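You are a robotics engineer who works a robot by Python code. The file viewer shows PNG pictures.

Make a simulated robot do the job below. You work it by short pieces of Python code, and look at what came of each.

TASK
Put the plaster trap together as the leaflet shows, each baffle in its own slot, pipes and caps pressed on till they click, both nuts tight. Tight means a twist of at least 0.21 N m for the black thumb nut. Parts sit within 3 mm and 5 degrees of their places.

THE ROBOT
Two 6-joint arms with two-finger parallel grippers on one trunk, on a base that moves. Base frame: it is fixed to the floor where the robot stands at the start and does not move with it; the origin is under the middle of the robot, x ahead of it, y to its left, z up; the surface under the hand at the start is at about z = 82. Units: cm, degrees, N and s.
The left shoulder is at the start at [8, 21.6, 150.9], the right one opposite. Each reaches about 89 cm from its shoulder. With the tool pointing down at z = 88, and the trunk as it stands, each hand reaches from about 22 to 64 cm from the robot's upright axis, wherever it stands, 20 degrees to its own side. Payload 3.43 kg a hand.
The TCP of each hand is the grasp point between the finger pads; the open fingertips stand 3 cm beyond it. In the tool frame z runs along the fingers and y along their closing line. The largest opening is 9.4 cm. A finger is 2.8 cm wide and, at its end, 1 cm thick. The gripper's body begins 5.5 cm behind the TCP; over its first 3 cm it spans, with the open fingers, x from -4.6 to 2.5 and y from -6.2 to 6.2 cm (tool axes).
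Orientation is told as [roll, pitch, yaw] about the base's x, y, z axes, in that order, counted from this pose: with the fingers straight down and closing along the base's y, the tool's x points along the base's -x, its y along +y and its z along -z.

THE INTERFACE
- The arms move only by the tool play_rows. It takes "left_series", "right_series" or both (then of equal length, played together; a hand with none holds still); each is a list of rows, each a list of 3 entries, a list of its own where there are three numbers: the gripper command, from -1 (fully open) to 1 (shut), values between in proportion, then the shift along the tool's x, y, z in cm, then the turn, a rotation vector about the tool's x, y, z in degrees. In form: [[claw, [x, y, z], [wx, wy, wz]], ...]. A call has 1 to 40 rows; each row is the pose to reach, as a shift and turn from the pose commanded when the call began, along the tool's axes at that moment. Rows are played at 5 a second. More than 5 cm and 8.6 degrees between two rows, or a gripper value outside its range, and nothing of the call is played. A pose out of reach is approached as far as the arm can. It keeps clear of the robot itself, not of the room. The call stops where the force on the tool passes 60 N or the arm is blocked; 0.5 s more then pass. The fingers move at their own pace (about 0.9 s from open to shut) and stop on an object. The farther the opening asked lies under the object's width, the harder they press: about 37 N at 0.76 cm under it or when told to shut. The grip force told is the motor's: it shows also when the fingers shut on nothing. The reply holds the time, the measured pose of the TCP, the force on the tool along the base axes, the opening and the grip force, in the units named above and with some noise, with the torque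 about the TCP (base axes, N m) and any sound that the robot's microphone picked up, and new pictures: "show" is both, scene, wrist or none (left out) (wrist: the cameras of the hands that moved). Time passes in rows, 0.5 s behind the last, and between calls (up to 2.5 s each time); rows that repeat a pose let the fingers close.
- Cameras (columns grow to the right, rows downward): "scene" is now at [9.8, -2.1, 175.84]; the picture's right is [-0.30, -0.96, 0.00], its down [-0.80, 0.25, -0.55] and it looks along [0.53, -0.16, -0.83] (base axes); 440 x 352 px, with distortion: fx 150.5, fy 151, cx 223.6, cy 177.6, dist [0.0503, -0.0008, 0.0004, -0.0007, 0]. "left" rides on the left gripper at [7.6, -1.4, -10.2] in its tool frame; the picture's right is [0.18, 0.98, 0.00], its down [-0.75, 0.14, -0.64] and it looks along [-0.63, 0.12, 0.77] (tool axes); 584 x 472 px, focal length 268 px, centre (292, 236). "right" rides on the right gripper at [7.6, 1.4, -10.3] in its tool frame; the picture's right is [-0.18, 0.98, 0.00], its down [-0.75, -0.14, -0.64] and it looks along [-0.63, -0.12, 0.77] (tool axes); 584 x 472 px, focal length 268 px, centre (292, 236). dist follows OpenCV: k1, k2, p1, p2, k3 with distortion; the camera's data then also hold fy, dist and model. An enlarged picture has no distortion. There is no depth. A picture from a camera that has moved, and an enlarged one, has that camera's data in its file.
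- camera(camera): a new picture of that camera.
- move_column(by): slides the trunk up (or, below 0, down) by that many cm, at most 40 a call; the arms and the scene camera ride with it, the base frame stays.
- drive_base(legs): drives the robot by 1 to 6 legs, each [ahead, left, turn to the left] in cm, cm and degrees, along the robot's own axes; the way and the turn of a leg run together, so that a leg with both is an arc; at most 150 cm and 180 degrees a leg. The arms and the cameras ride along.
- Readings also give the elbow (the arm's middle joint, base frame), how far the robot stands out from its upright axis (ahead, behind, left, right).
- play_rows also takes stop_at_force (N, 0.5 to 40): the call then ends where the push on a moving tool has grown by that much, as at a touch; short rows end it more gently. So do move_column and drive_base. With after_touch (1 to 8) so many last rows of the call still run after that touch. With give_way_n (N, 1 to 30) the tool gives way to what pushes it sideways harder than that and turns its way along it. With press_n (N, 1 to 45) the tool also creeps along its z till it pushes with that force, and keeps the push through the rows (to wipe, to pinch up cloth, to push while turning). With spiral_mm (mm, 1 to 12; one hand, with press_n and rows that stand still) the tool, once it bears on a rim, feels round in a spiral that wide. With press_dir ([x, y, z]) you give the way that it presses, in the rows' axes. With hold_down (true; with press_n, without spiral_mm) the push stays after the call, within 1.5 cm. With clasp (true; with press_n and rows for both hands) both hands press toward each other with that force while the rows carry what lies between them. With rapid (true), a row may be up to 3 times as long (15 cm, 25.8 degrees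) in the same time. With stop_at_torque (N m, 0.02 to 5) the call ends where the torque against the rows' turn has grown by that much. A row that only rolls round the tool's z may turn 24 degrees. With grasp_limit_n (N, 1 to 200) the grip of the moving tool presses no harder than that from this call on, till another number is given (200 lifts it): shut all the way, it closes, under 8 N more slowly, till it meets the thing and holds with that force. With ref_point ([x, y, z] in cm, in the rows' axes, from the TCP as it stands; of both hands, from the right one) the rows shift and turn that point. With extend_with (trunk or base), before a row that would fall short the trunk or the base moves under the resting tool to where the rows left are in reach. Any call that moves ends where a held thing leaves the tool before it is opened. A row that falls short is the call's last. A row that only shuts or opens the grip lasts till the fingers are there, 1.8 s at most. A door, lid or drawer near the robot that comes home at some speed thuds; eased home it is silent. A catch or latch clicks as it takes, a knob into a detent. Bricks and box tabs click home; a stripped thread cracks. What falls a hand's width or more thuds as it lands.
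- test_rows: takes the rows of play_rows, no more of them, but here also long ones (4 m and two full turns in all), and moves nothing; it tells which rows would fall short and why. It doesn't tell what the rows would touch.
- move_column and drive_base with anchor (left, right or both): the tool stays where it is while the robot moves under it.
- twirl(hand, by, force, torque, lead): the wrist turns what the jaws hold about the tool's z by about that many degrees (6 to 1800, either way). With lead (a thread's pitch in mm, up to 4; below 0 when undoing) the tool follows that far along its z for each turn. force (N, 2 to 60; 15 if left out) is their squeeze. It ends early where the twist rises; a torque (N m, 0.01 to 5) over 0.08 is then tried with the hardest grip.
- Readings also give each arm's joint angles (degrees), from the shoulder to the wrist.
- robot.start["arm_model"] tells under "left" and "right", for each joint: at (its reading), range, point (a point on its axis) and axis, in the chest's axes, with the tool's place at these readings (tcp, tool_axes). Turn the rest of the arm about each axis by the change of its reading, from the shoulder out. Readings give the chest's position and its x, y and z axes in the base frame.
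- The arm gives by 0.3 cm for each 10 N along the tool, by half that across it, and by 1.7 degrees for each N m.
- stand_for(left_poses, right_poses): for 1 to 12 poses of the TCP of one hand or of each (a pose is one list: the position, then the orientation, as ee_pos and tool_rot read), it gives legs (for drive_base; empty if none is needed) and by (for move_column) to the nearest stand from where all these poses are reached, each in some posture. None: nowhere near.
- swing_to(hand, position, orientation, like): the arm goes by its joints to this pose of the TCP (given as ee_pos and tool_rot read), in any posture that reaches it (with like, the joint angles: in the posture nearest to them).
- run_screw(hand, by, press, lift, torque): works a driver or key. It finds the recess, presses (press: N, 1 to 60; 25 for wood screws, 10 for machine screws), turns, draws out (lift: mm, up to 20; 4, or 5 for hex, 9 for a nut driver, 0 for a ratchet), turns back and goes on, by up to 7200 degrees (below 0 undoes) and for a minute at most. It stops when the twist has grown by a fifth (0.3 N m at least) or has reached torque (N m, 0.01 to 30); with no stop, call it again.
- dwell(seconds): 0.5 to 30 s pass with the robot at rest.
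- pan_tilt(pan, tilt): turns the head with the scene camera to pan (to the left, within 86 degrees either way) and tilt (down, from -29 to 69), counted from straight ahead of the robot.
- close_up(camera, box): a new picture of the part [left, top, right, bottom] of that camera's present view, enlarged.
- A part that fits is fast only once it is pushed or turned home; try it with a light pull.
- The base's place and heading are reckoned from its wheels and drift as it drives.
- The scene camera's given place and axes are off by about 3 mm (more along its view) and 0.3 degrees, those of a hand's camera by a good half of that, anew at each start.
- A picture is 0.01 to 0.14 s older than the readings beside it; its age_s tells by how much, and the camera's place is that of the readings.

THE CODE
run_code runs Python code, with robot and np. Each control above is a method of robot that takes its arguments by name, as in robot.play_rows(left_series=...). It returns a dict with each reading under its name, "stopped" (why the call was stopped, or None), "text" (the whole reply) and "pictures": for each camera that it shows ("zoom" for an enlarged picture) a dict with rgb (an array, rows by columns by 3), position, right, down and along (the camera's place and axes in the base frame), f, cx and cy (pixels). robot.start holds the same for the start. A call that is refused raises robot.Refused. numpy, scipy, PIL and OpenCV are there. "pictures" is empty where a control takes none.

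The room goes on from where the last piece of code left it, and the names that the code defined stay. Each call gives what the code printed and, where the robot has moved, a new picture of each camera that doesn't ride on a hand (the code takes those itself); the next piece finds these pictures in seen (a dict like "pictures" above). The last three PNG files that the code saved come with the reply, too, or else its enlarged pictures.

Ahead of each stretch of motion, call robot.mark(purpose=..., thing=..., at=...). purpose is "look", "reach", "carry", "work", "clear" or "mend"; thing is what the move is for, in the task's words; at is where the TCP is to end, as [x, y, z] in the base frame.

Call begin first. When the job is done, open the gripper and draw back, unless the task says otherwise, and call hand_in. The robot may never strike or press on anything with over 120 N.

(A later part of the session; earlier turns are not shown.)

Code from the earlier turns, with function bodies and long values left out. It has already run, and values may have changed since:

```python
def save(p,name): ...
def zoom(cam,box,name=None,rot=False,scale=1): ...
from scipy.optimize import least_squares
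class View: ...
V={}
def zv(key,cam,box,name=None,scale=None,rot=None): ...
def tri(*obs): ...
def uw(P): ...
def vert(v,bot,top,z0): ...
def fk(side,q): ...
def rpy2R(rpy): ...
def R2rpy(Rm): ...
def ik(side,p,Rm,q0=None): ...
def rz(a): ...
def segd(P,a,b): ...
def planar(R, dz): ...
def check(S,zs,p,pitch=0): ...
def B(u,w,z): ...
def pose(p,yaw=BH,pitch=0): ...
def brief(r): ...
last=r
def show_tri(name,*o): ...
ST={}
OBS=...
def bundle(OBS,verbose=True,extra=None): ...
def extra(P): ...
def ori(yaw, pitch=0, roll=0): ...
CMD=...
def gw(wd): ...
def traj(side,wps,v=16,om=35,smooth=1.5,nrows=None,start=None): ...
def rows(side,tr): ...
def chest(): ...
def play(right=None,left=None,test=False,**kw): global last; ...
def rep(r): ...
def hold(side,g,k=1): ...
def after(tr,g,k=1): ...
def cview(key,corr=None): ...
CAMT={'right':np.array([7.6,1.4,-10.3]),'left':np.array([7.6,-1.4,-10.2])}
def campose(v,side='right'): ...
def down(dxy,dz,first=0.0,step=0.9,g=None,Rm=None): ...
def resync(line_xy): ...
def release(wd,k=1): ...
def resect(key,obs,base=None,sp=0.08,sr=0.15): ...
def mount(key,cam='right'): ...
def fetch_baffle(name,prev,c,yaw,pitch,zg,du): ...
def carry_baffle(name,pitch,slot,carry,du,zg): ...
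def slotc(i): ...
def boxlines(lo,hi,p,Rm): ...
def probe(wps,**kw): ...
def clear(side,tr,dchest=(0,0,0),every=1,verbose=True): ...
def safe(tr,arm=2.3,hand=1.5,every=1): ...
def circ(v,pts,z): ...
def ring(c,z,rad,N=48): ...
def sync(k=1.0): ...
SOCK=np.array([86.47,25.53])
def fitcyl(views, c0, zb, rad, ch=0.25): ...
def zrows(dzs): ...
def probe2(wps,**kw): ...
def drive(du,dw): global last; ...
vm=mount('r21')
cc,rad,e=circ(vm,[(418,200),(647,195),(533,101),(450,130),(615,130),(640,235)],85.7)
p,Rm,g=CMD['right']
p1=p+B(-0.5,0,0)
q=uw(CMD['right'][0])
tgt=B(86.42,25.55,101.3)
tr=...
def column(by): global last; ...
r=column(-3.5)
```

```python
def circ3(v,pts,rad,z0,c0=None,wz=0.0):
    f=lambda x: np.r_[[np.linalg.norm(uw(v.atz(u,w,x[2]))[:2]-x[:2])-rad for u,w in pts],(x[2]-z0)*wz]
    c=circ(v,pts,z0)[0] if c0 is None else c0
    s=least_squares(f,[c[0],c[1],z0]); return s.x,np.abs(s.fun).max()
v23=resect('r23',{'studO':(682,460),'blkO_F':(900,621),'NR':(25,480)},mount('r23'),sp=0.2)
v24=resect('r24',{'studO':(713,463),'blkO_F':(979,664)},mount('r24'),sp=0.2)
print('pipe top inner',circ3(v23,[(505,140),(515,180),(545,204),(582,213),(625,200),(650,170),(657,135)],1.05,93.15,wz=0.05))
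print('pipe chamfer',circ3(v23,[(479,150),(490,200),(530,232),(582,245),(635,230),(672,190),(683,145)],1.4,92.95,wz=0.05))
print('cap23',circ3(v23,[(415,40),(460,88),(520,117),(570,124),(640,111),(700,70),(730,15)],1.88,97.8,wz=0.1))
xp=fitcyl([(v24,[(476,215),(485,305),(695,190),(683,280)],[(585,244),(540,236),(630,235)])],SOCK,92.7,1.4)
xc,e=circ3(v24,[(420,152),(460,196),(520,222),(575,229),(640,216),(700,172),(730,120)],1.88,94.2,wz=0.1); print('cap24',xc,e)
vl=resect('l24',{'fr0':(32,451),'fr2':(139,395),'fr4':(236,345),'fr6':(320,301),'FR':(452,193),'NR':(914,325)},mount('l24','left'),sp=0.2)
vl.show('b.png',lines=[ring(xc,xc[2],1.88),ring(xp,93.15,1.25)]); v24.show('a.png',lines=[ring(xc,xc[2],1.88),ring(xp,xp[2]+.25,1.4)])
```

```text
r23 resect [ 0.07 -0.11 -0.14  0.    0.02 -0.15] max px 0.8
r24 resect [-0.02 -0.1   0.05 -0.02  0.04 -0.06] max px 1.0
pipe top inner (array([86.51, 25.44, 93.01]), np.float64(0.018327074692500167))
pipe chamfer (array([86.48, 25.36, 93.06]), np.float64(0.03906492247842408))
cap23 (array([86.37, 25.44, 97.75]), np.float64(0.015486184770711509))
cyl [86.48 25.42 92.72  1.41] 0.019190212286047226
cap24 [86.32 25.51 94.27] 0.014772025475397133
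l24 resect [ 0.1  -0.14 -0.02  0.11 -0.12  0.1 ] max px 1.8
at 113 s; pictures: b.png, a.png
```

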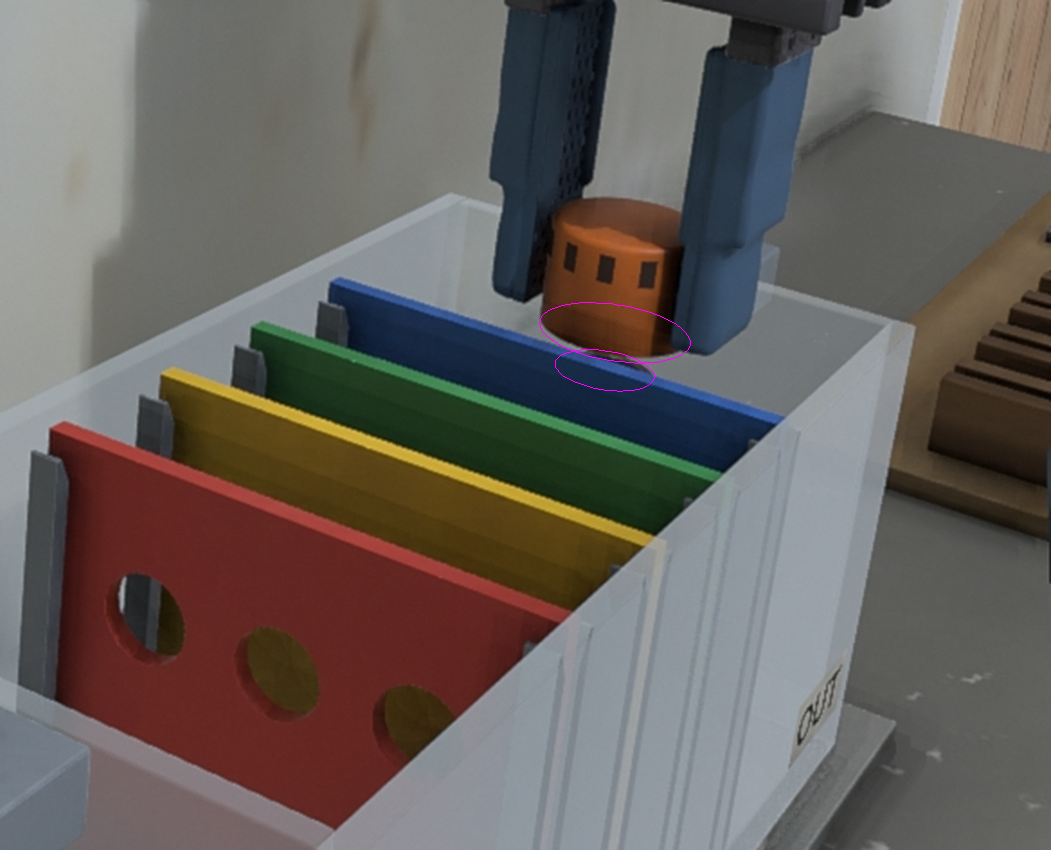

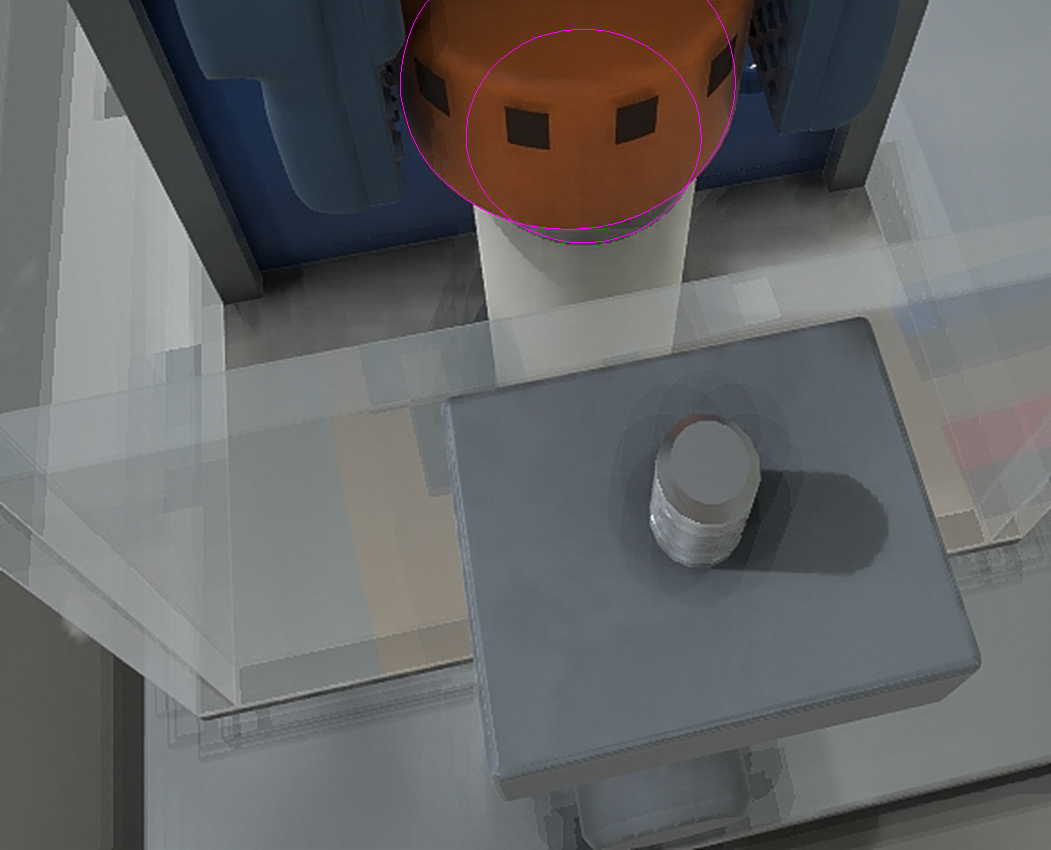

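```python
tr=down((0.16,-0.07),3.6,first=0.2,step=0.3); safe(tr)
robot.mark(purpose='work',thing='orange cap',at=tr[-1][0].tolist())
r=play(right=tr,stop_at_force=7)
zv('r25','right',[200,40,400,202],'a.png'); zv('l25','left',[205,150,335,255],'b.png');
```

```text
right rows 13 ik err 0.00 arm clear 5.2 (row 8) hand clear 18.1 ext 66.3 wrist -90 roll -66..-66
right at [86.4  25.43 94.8 ] off [-0.18 -0.05  0.6 ] rot off [ 0.09  0.2  -0.02]
t 116.3 stop stopped in row 13 (right hand): the force on the tool changed by as much as was asked; the commanded pose now lies on the row's line, as far along as the tool got F(u,w,z) [ 0.87 -0.2  -1.4 ] T [-0.02 -0.03 -0.02] grip 3.72 8.0 q [-12.1, 40.1, 0.0, 44.3, 0.1, -84.6, -65.9] chest z 147.38
  > right joints allow a turn about the tool's z of: [230.0, -100.0]
  > heard: snap
  > stopped in row 13 (right hand): the force on the tool changed by as much as was asked; the commanded pose now lies on the row's line, as far along as the tool got
at 116 s; pictures: scene, a.png, b.png
```

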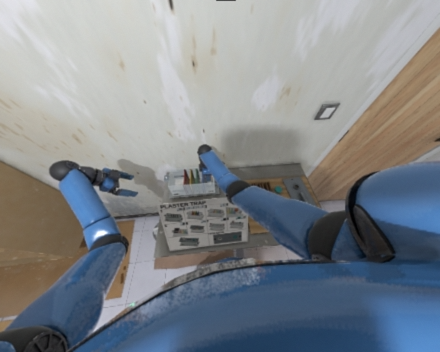

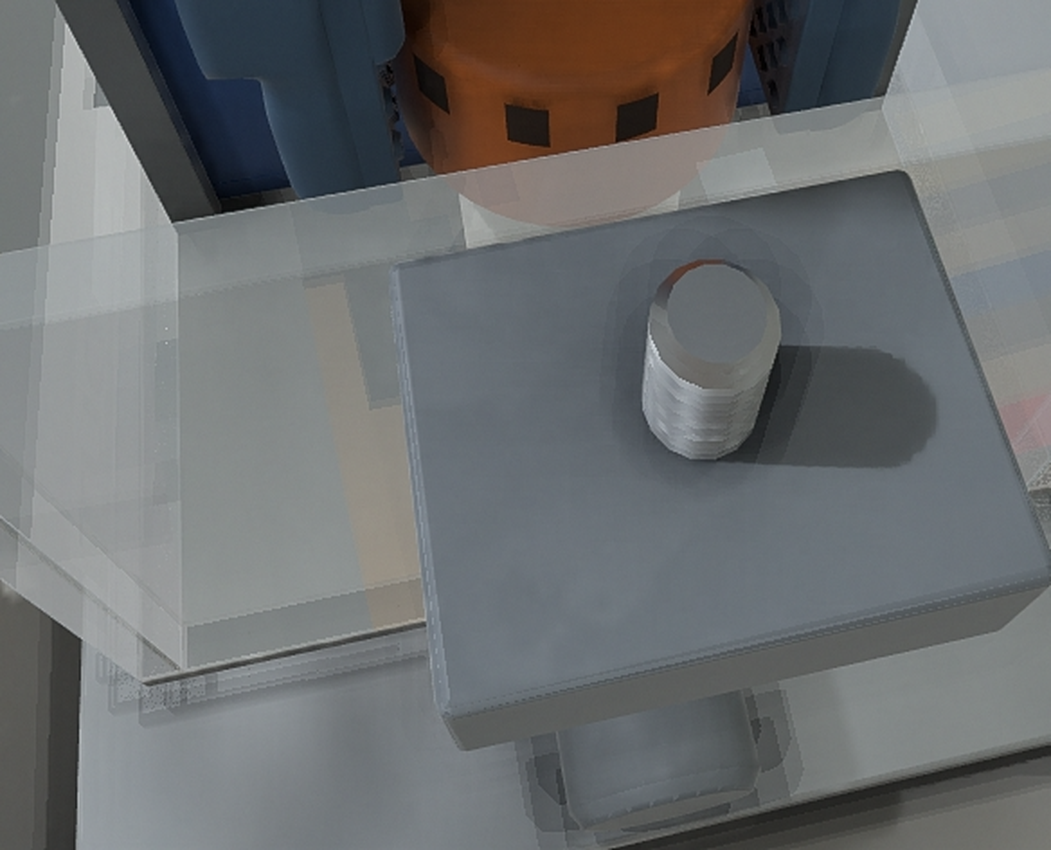

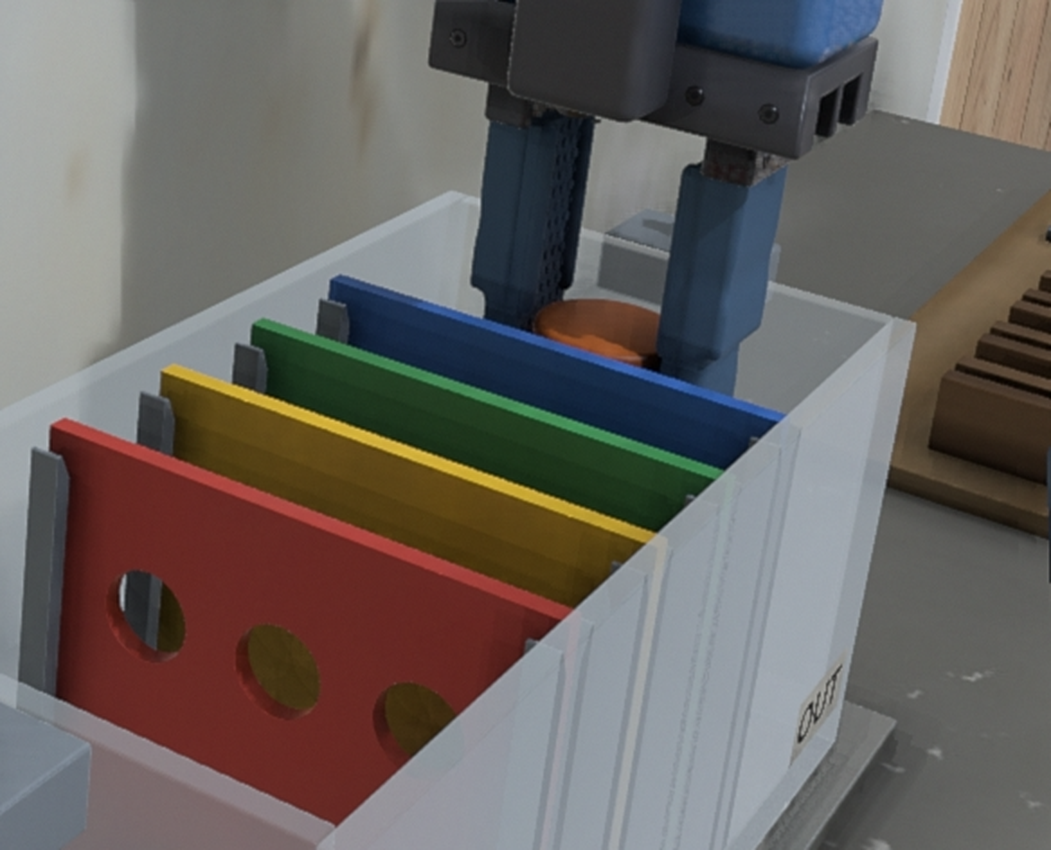

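```python
resync(uw(tr[-1][0])[:2])
r=play(right=zrows([-0.3,-0.3,0.0,0.17,0.17,0.17]))
```

```text
right at [86.41 25.42 94.8 ] off [-0.09 -0.04 -0.17] rot off [ 0.09  0.2  -0.02]
t 117.6 stop None F(u,w,z) [ 0.03  2.79 -3.5 ] T [ 0.07 -0.08 -0.02] grip 3.72 7.8 q [-12.0, 39.9, 0.0, 44.7, 0.2, -84.8, -66.0] chest z 147.44
  > left_mean force: [-0.01, -0.05, 0.32]
  > right_mean force: [0.86, 2.34, -3.55]
  > right joints allow a turn about the tool's z of: [230.0, -100.0]
at 118 s; pictures: scene
```

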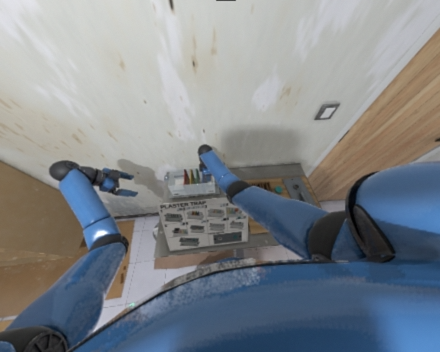

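```python
p,Rm,g=CMD['right']; p0=p+np.array([0,0,-0.15]); q=uw(p0)
t0=[(p0,Rm,gw(5.4)),(p0,Rm,gw(5.4))]
robot.mark(purpose='clear',thing='orange cap',at=B(q[0],q[1],101).tolist())
tr=t0+traj('right',[(B(q[0],q[1],101.8),),(B(86,17,103.5),ori(70)),(B(82,3,103.3),ori(35),gw(4)),(B(72,-10,99.5),ori(0)),(B(61,-14,96.3),ori(-17.3),gw(2.8)),(B(58.55,-14.3,94.8),)],start=list(t0[-1]),v=17,om=40,smooth=1.2)
safe(tr)
robot.mark(purpose='reach',thing='basket',at=tr[-1][0].tolist())
r=play(right=tr)
zv('r26','right',[100,0,500,323],'a.png'); zv('l26','left',[200,100,400,262],'b.png');
```

```text
right rows 23 ik err 0.00 arm clear 3.0 (row 10) hand clear 8.4 ext 65.8 wrist -113 roll -66..-12
right at [ 58.37 -14.13  94.88] off [-0.18  0.17  0.08] rot off [ 0.13  0.07 -0.12]
t 122.7 stop None F(u,w,z) [ 0.51  0.02 -0.2 ] T [ 0.03 -0.02  0.02] grip 2.77 0.2 q [45.4, -11.8, 0.0, 116.0, 0.1, -104.2, -14.4] chest z 147.25
  > right joints allow a turn about the tool's z of: [180.0, -150.0]
at 123 s; pictures: scene, a.png, b.png
```

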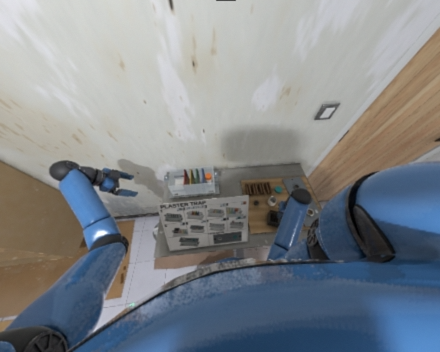

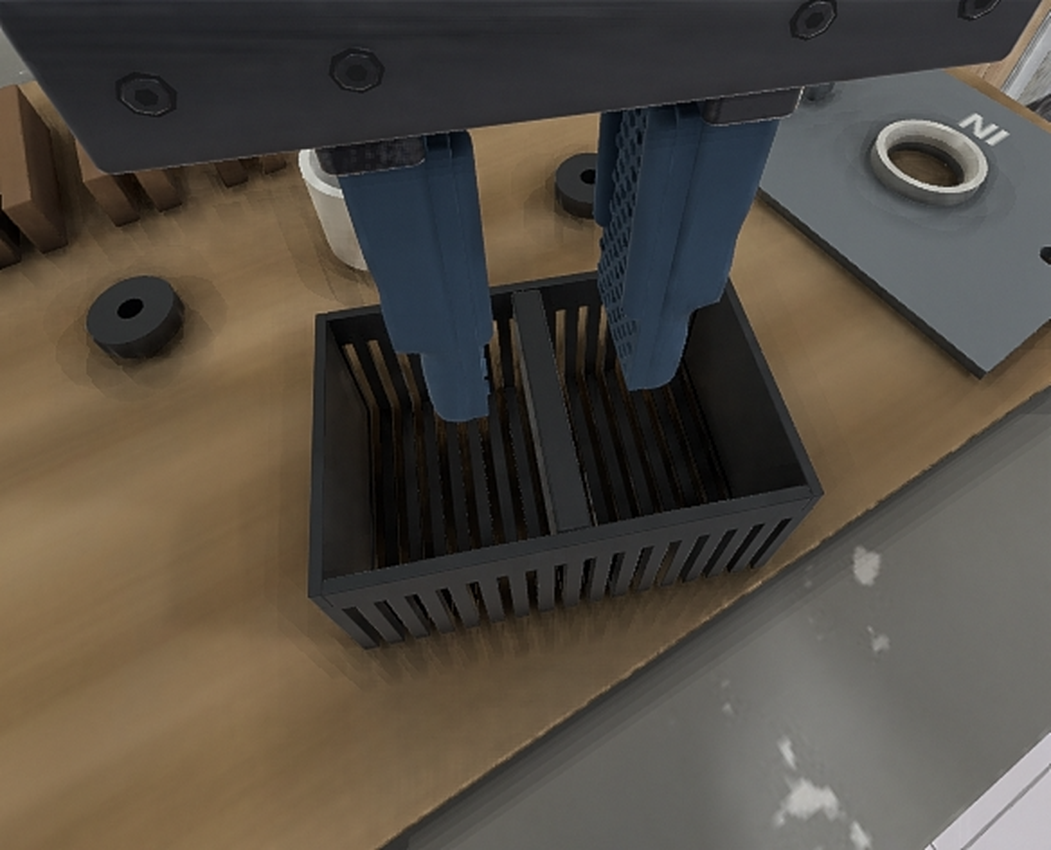

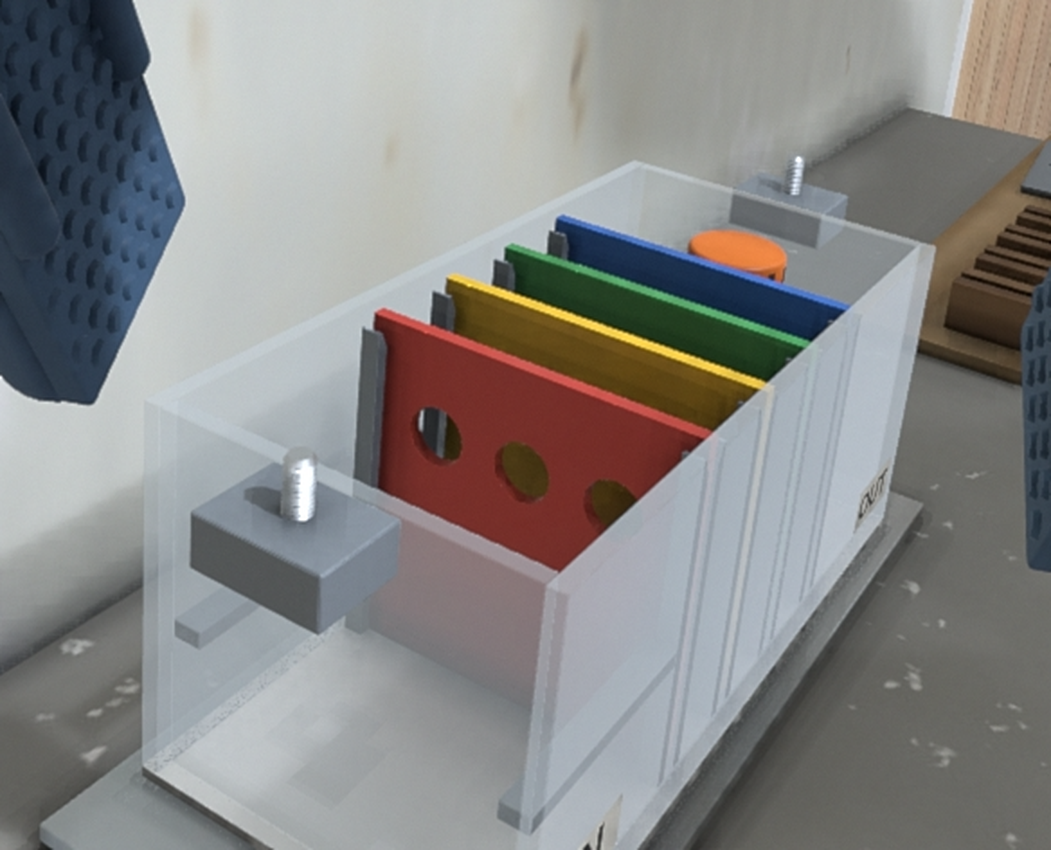

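```python
ST['r26']=('right','r26',2); ST['r20']=('right','r20',2); ST['l26']=('left','l26',2); ST['l20']=('left','l20',2); ST['r10']=('right','r10',1); ST['s3b']=('scene','s3b',1); ST['r18']=('right','r18',1); ST['r7']=('right','r7',1); ST['r11']=('right','r11',1)
OBS['basNL']+=[('r26',308,597),('r20',537,453)]; OBS['basFL']=[('l13',487,386),('r_bas',459,184),('r26',316,315),('r20',982,519)]; OBS['basNR']=[('r_bas',662,692),('r26',823,492)]
OBS['nutL']+=[('r26',130,308),('r18',896,361)]; OBS['nutR'].append(('r26',589,176)); OBS['lidNL'].append(('r26',982,367))
OBS['ringI']=[('r26',930,154),('r_lid',585,429),('l13',473,314)]
OBS['lidFL']+=[('r10',714,486),('s3b',345,161)]; OBS['lidholeO']+=[('r10',834,478),('s3b',478,165)]; OBS['lidFR']=[('r10',908,437),('s3b',583,121),('s_lid',486,112),('r1',1036,594)]
OBS['teal']+=[('r10',697,639),('s3b',295,305)]; OBS['ringO']=[('r10',944,560),('s3b',537,263),('s_lid',416,224)]
for k,p in {'studI':(300,455),'studO':(798,160),'FR':(635,161),'NR':(935,247),'FL':(146,402),'blkI_F':(191,513),'blkI_N':(319,579),'fr0':(364,327)}.items(): OBS[k].append(('l26',*p))
for k,p in {'studI':(269,449),'studO':(737,120),'FR':(588,121),'NR':(866,208),'FL':(129,385),'NL':(512,580),'blkI_F':(169,501),'blkI_N':(287,569),'fr0':(331,300)}.items(): OBS[k].append(('l20',*p))
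OBS['ledgeF']=[('l26',176,621),('l1a',514,198),('l2b',144,566),('r6',176,352)]
PT,X,CORR=bundle(OBS,extra=extra,verbose=False); print(X[:18].reshape(3,6))
for k in ('basNL','basFL','basNR','nutL','nutR','lidNL','lidFL','lidFR','lidholeO','ringI','ringO','teal','ledgeF','FL','NL','fr0','nr0','studI','studO'): print(k,uw(PT[k]))
vm=mount('r26'); zb=89.0
Q=[uw(vm.atz(*p,zb)) for p in ((308,597),(316,315),(823,492),(575,531),(526,292))]; print(np.array(Q))
print('centre',(Q[1]+Q[2])/2,'yaw',np.degrees(np.arctan2(*(Q[1]-Q[0])[[1,0]])),np.degrees(np.arctan2(*(Q[0]-Q[2])[[1,0]]))-90,np.degrees(np.arctan2(*(Q[4]-Q[3])[[1,0]])),np.linalg.norm(Q[1]-Q[0]),np.linalg.norm(Q[2]-Q[0]))
print('drift',uw(cview('r26').pos-vm.pos),uw(cview('l26').pos-mount('l26','left').pos))
```

```text
[[ 0.11 -0.02  0.42  0.24  0.33  0.08]
 [-0.06  0.01  0.03 -0.16  0.11  0.05]
 [-0.05  0.03 -0.13 -0.06  0.05  0.14]]
basNL [57.01 -7.69 88.89]
basFL [63.81 -9.85 88.95]
basNR [ 53.52 -18.69  89.  ]
nutL [70.69 -3.92 84.45]
nutR [ 68.54 -21.51  84.41]
lidNL [ 54.84 -29.24  83.43]
lidFL [ 87.42 -25.42  83.55]
lidFR [ 88.91 -38.45  83.65]
lidholeO [ 86.76 -32.12  83.58]
ringI [ 62.83 -34.88  84.38]
ringO [ 80.51 -32.64  84.8 ]
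teal [ 79.26 -20.42  84.42]
ledgeF [91.81 48.75 88.16]
FL [92.39 49.35 95.2 ]
NL [79.2  48.93 95.24]
fr0 [92.06 40.87 94.44]
nr0 [80.73 40.58 94.45]
studI [85.77 50.56 96.78]
studO [86.64 20.53 96.75]
[[ 56.93  -7.71  89.  ]
 [ 63.68  -9.84  89.  ]
 [ 53.51 -18.67  89.  ]
 [ 55.44 -13.27  89.  ]
 [ 61.65 -15.23  89.  ]]
centre [ 58.6  -14.26  89.  ] yaw -17.56110868161634 -17.290563863141614 -17.502934378580886 7.085305462933361 11.48228019853171
drift [ 0.   -0.01  0.05] [-0.08 -0.04 -0.02]
at 123 s; pictures: none, as the robot has not moved
```

```python
sync()
g0=B(58.6-0.15,-14.26+0.08,89.45)
robot.mark(purpose='reach',thing='basket',at=g0.tolist())
tr=traj('right',[(g0,ori(-17.45),gw(2.2))],v=8); tr=tr+[tr[-1]]; tr=after(tr,1.0,2); safe(tr)
r=play(right=tr,grasp_limit_n=20); zv('r27','right',[100,0,500,323],'a.png')
assert 0.4<r['right_gripper_width']<1.1 and np.linalg.norm(r['right_ft_force'])<12
robot.mark(purpose='carry',thing='basket',at=B(85.87,44.68,103).tolist())
r=column(3.5); q=uw(CMD['right'][0])
DU,DW=6.3,9.5
tgt=B(85.87-DU,44.68-DW,103.8)
tr=traj('right',[(B(q[0]+1,q[1],96),),(B(70,-13,101),ori(-30)),(B(80,-3,103.8),ori(-55)),(B(82,14,104.8),ori(-80)),(B(80.3,28,104.5),ori(-88.3)),(tgt,)],v=17,om=40,smooth=1.5)
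safe(tr)
r=play(right=tr); zv('r28','right',[100,0,500,323],'b.png')
```

```text
right rows 9 ik err 0.00 arm clear 14.6 (row 5) hand clear 13.8 ext 46.7 wrist -104 roll -15..-15
right at [ 58.48 -14.42  89.63] off [ 0.03 -0.24  0.18] rot off [0.21 0.35 0.13]
t 125.3 stop None F(u,w,z) [-0.56 -0.24  0.  ] T [ 0.02 -0.   -0.03] grip 0.72 28.0 q [45.7, -11.8, 0.0, 106.4, 0.0, -95.0, -14.8] chest z 147.25
  > left_mean force: [0.12, 0.23, 0.01]
  > right_mean force: [-0.13, -0.09, 0.04]
  > right joints allow a turn about the tool's z of: [180.0, -150.0]
right [ 58.5  -14.34  92.98] off [ 0.05 -0.16  0.03]
left [ 72.61  61.79 113.36] off [ 0.12  0.02 -0.02]
t 126.4 stop None F(u,w,z) [ 0.97  1.06 -0.9 ] T [0.03 0.01 0.05] grip 0.71 28.5 q [45.6, -11.7, 0.0, 106.7, 0.0, -95.4, -14.7] chest z 150.7
right rows 22 ik err 0.00 arm clear 5.4 (row 12) hand clear 6.7 ext 62.5 wrist -110 roll -14..126
right at [ 79.42  35.21 103.86] off [-0.15  0.03  0.06] rot off [-0.01  0.3   0.08]
t 131.3 stop None F(u,w,z) [-0.27  0.24 -1.  ] T [ 0.01 -0.03  0.02] grip 0.71 28.9 q [-24.2, 37.0, 0.0, 60.4, 0.2, -97.6, 126.0] chest z 150.7
  > right joints allow a turn about the tool's z of: [40.0, -290.0]
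at 131 s; pictures: scene, a.png, b.png
```

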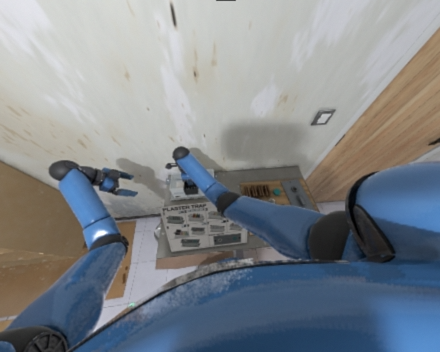

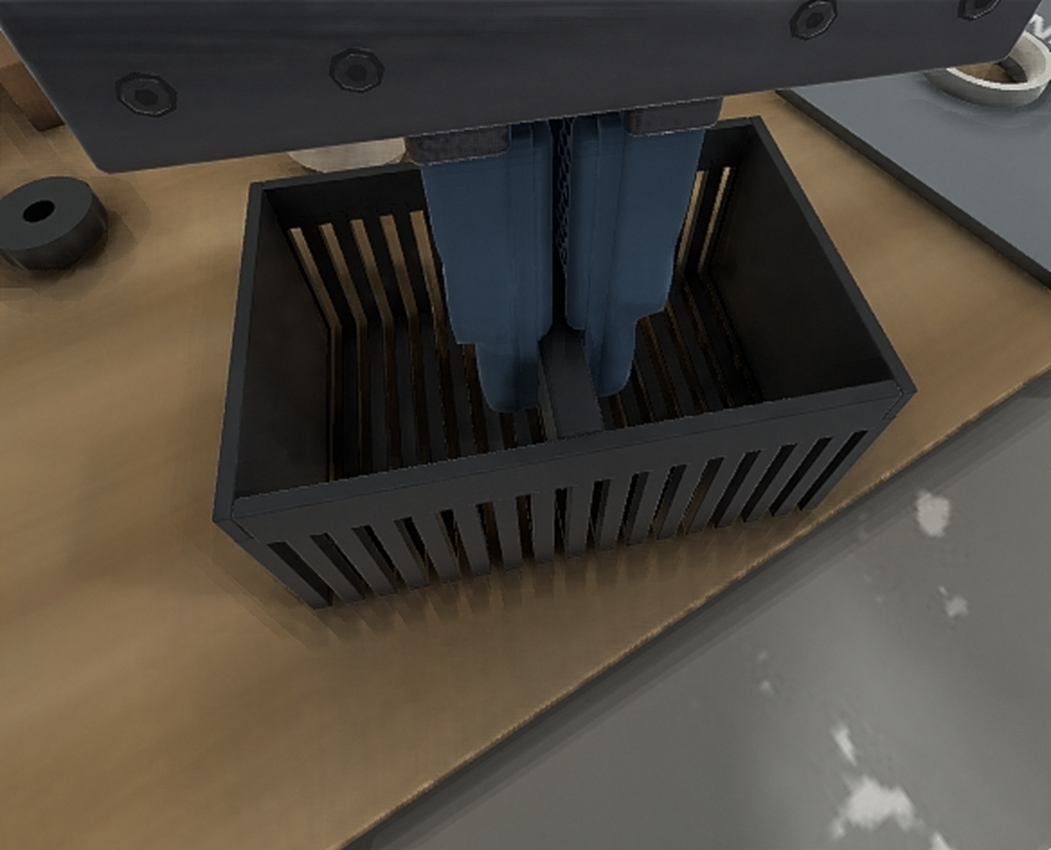

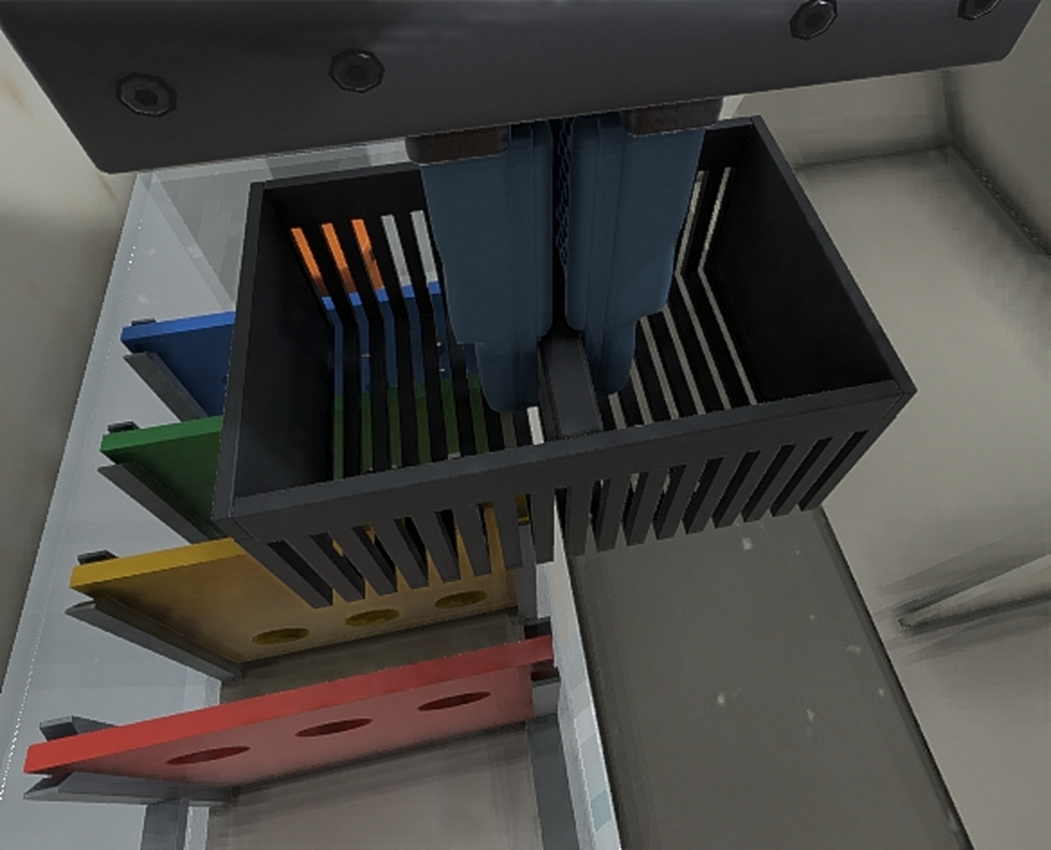

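```python
r=drive(DU,DW)
zv('r29','right',[100,0,500,323],'a.png'); zv('l29','left',[170,120,330,249],'b.png');
```

```text
moved [6.25 9.79 0.  ] turn -0.3
right [ 85.49  44.28 103.91] off [-0.41 -0.39  0.11] [0.2  0.11 0.08]
left [ 78.72  70.98 113.43] off [-0.25 -0.31  0.05] [-0.09 -0.04 -0.12]
t 133.0 stop None F(u,w,z) [-0.02  0.1  -0.8 ] T [0.04 0.01 0.01] grip 0.71 29.4 q [-24.1, 37.0, 0.0, 60.5, 0.2, -97.6, 125.9] chest z 150.66
at 133 s; pictures: scene, a.png, b.png
```

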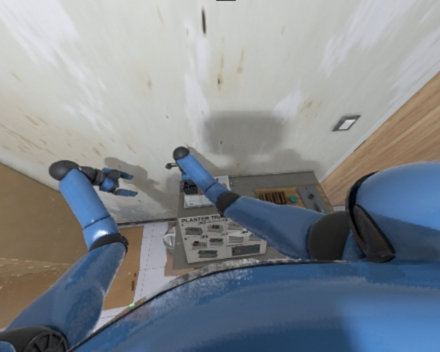

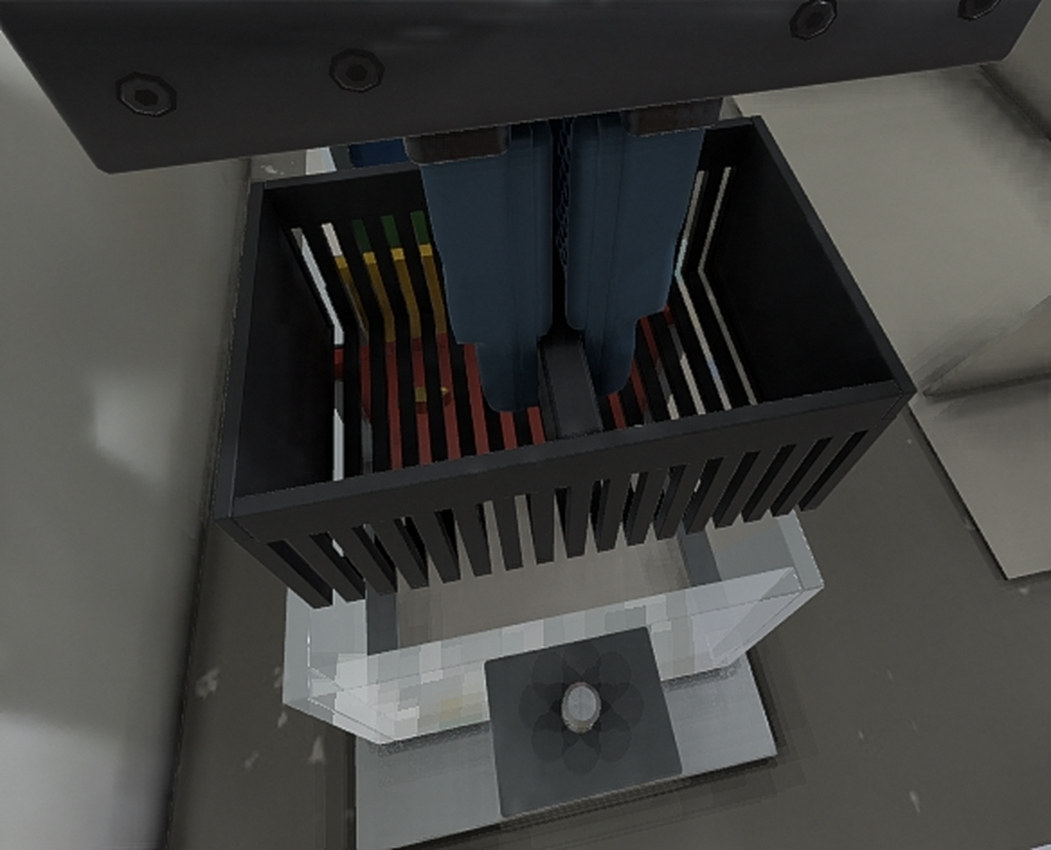

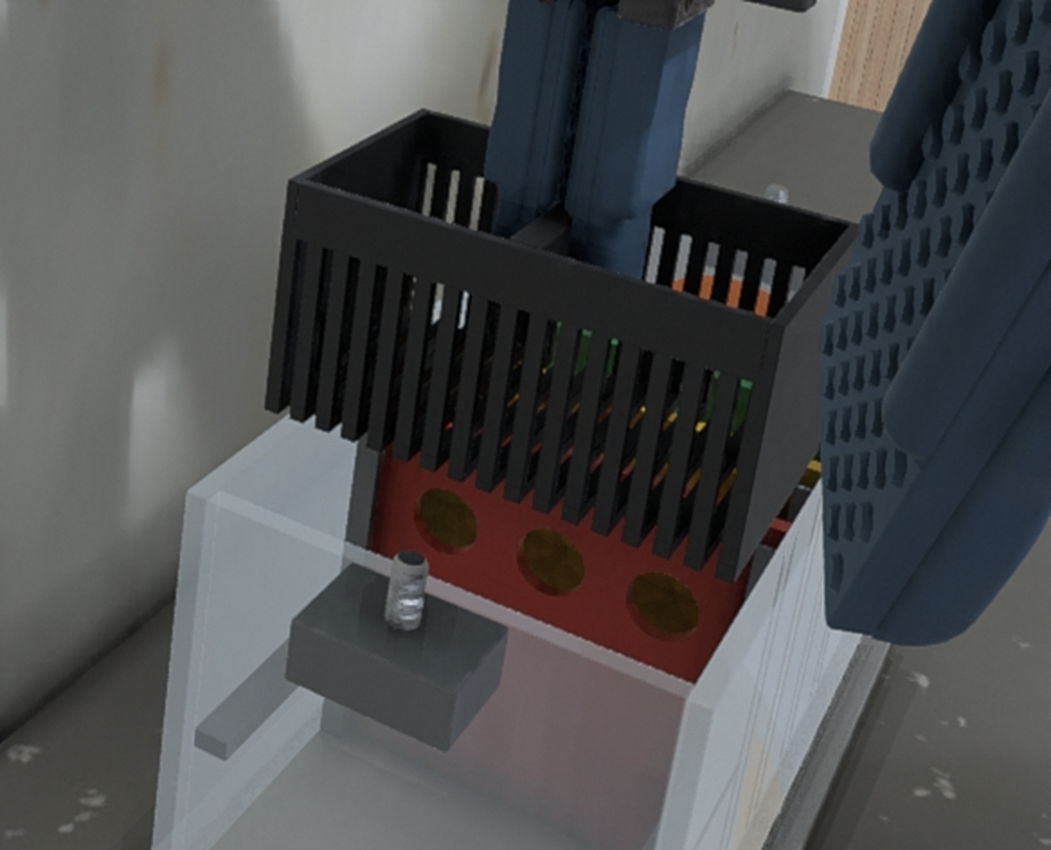

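```python
ST['r29']=('right','r29',3); ST['l29']=('left','l29',3)
for k,p in {'studI':(582,704),'FL':(282,702),'NL':(823,586),'blkI_F':(501,817),'blkI_N':(681,773)}.items(): OBS[k].append(('r29',*p))
for k,p in {'studI':(411,559),'studO':(777,191),'FL':(187,490),'NL':(715,708),'blkI_F':(291,620),'blkI_N':(454,689),'ledgeF':(196,727)}.items(): OBS[k].append(('l29',*p))
O2=dict(OBS); O2['bt_F']=[('r29',213,519),('l29',289,180)]; O2['bt_N']=[('r29',917,390),('l29',777,326)]; O2['bb_F']=[('r29',313,609),('l29',264,408)]; O2['bb_N']=[('r29',820,508),('l29',733,581)]; O2['bt_F2']=[('r29',250,183),('l29',423,109)]
PT,X,CORR=bundle(O2,extra=extra,verbose=False); print(X[:18].reshape(3,6))
for k in ('bt_F','bt_N','bb_F','bb_N','bt_F2','FL','NL','fr0','nr0','studI','studO'): print(k,uw(PT[k]))
print('drift',uw(cview('r29').pos-mount('r29').pos),uw(cview('l29').pos-mount('l29','left').pos))
bc=uw((PT['bt_N']+PT['bt_F2'])/2); print('centre',bc,'yaw',np.degrees(np.arctan2(*(uw(PT['bt_F']-PT['bt_N']))[[1,0]])),np.degrees(np.arctan2(*(uw(PT['bb_F']-PT['bb_N']))[[1,0]])),np.degrees(np.arctan2(*(uw(PT['FL']-PT['NL']))[[1,0]])))
mid=uw((PT['FL']+PT['NL'])/2); print('wall mid',mid,'bottom mid',uw((PT['bb_F']+PT['bb_N'])/2),'top mid',uw((PT['bt_F']+PT['bt_N'])/2))
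```

```text
[[ 0.11 -0.01  0.39  0.25  0.32  0.09]
 [-0.07  0.03  0.   -0.17  0.11  0.06]
 [-0.04  0.03 -0.14 -0.1   0.04  0.14]]
bt_F [ 91.24  48.05 103.4 ]
bt_N [ 79.74  47.79 103.55]
bb_F [91.23 48.05 97.42]
bb_N [79.57 47.78 97.59]
bt_F2 [ 91.46  40.89 103.41]
FL [92.39 49.35 95.24]
NL [79.2  48.94 95.26]
fr0 [92.06 40.87 94.47]
nr0 [80.73 40.59 94.48]
studI [85.76 50.57 96.82]
studO [86.63 20.54 96.78]
drift [-0.01  0.17 -0.06] [-0.15  0.18  0.01]
centre [ 85.6   44.34 103.48] yaw 1.3123961012125962 1.3573081699622378 1.7766519918878134
wall mid [85.79 49.15 95.25] bottom mid [85.4  47.92 97.51] top mid [ 85.49  47.92 103.48]
at 133 s; pictures: none, as the robot has not moved
```

```python
sync()
Rn=rz(0.4)@CMD['right'][1]
tr=down((0.35,0.33),9.75,first=0.6,Rm=Rn); safe(tr)
robot.mark(purpose='carry',thing='basket',at=tr[-1][0].tolist())
r=play(right=tr,stop_at_force=7)
zv('r30','right',[100,0,500,323],'a.png'); zv('l30','left',[170,90,330,219],'b.png');
```

```text
right rows 12 ik err 0.00 arm clear 8.1 (row 3) hand clear 17.9 ext 67.6 wrist -96 roll 126..126
right at [85.98 44.83 94.69] off [0.08 0.16 0.46] rot off [ 0.2  -0.09  0.28]
t 137.7 stop stopped in row 12 (right hand): the force on the tool changed by as much as was asked; the commanded pose now lies on the row's line, as far along as the tool got F(u,w,z) [ 1.82  0.14 -0.7 ] T [ 0.04 -0.05  0.  ] grip 0.72 28.8 q [-24.1, 41.6, 0.0, 35.7, 0.1, -77.1, 125.4] chest z 150.68
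  > right joints allow a turn about the tool's z of: [40.0, -290.0]
  > stopped in row 12 (right hand): the force on the tool changed by as much as was asked; the commanded pose now lies on the row's line, as far along as the tool got
at 138 s; pictures: scene, a.png, b.png
```

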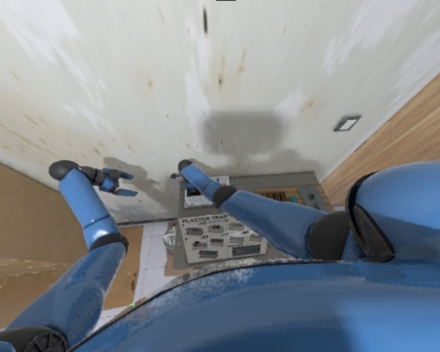

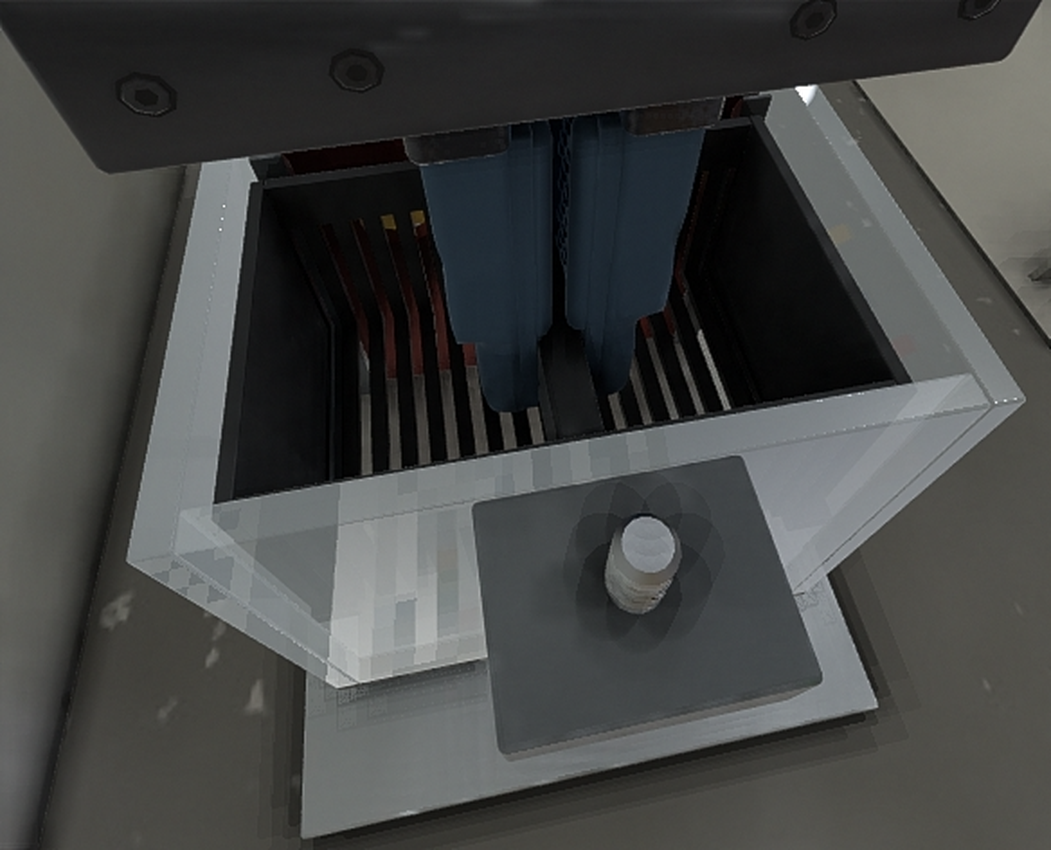

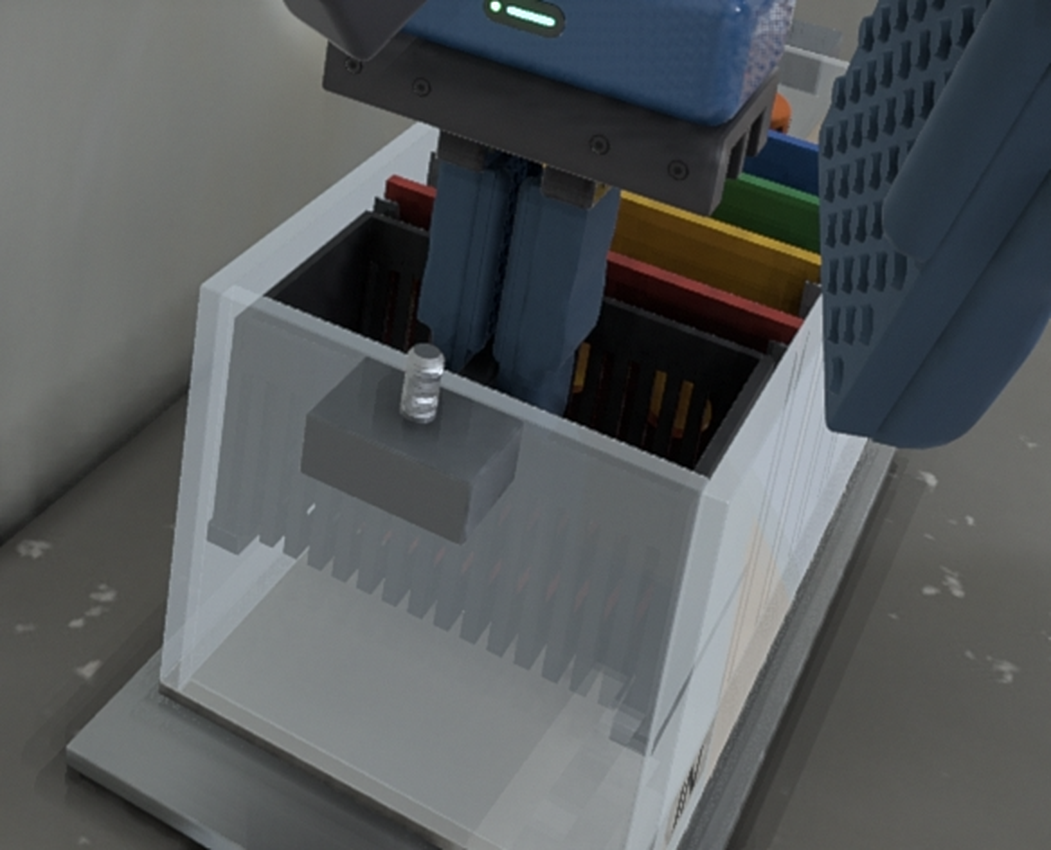

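```python
v=resect('r30',{'FL':(127,560),'NL':(1026,399),'studI':(648,544),'blkI_F':(501,753),'blkI_N':(822,683)},mount('r30'),sp=0.2)
v29=cview('r29'); h=(v29.pos[2]-103.47); zt=v.pos[2]-h; print('top z',zt)
Q=np.array([uw(v.atz(*p,zt)) for p in ((213,519),(917,390),(250,183),(760,117))]); print(Q,Q.mean(0))
print('wall inner',[uw(v.atz(*p,95.25)) for p in ((181,511),(971,373))])
print('ribs',uw(PT['fr0']),uw(PT['nr0']))
vl=resect('l30',{'FL':(201,285),'NL':(726,502),'studI':(426,352),'blkI_F':(306,414),'blkI_N':(472,484)},mount('l30','left'),sp=0.2)
print(tri((v,250,183),(vl,367,211)), uw(tri((v,250,183),(vl,367,211))[0]),uw(tri((v,760,117),(vl,776,360))[0]))
```

```text
r30 resect [0.15 0.13 0.15 0.01 0.1  0.24] max px 1.9
top z 94.30458363557207
[[91.72 48.59 94.3 ]
 [80.19 48.16 94.3 ]
 [92.01 41.46 94.3 ]
 [80.45 41.04 94.3 ]] [86.09 44.82 94.3 ]
wall inner [array([91.79, 48.77, 95.25]), array([79.81, 48.41, 95.25])]
ribs [92.06 40.87 94.47] [80.73 40.59 94.48]
l30 resect [0.08 0.32 0.02 0.05 0.03 0.05] max px 2.7
(array([99.28, 17.94, 94.1 ]), array([0.03, 0.03])) [92.08 41.24 94.1 ] [80.36 40.9  94.17]
at 138 s; pictures: none, as the robot has not moved
```

```python
resync(uw(tr[-1][0])[:2])
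p,Rm,g=CMD['right']; p0=p+B(-0.15,-0.08,0.0); q=uw(p0)
t0=[(p0,Rm,g),(p0,Rm,gw(2.4))]
LC=uw((PT['lidNL']+PT['lidFR'])/2); LY=np.degrees(np.arctan2(*(uw(PT['lidFL']-PT['lidNL']))[[1,0]])); print(LC,LY)
robot.mark(purpose='clear',thing='basket',at=B(q[0],q[1],101).tolist())
tr=t0+traj('right',[(B(q[0],q[1],101.8),),(B(87,34,104),ori(-80)),(B(88,10,105.5),ori(-45)),(B(84,-10,103),ori(-15),gw(3.6)),(B(75,-28,96),ori(LY)),(B(LC[0],LC[1],91.2),)],start=list(t0[-1]),v=19,om=40,smooth=1.5)
safe(tr)
robot.mark(purpose='reach',thing='lid',at=B(LC[0],LC[1],87.1).tolist())
r=play(right=tr)
zv('r31','right',[100,0,500,323],'a.png'); zv('s31','scene',[172,170,236,221],'b.png');
```

```text
[ 71.87 -33.84  83.55] 6.673724998809837
right rows 29 ik err 0.00 arm clear 3.3 (row 15) hand clear 13.0 ext 66.9 wrist -111 roll -61..126
right at [ 72.01 -33.69  91.29] off [0.14 0.15 0.09] rot off [0.08 0.21 0.21]
t 144.3 stop None F(u,w,z) [-0.19 -0.05 -0.2 ] T [ 0.02 -0.   -0.01] grip 3.61 0.0 q [67.6, 35.4, 0.0, 40.3, -0.3, -75.7, -61.1] chest z 150.59
  > right joints allow a turn about the tool's z of: [230.0, -110.0]
at 144 s; pictures: scene, a.png, b.png
```

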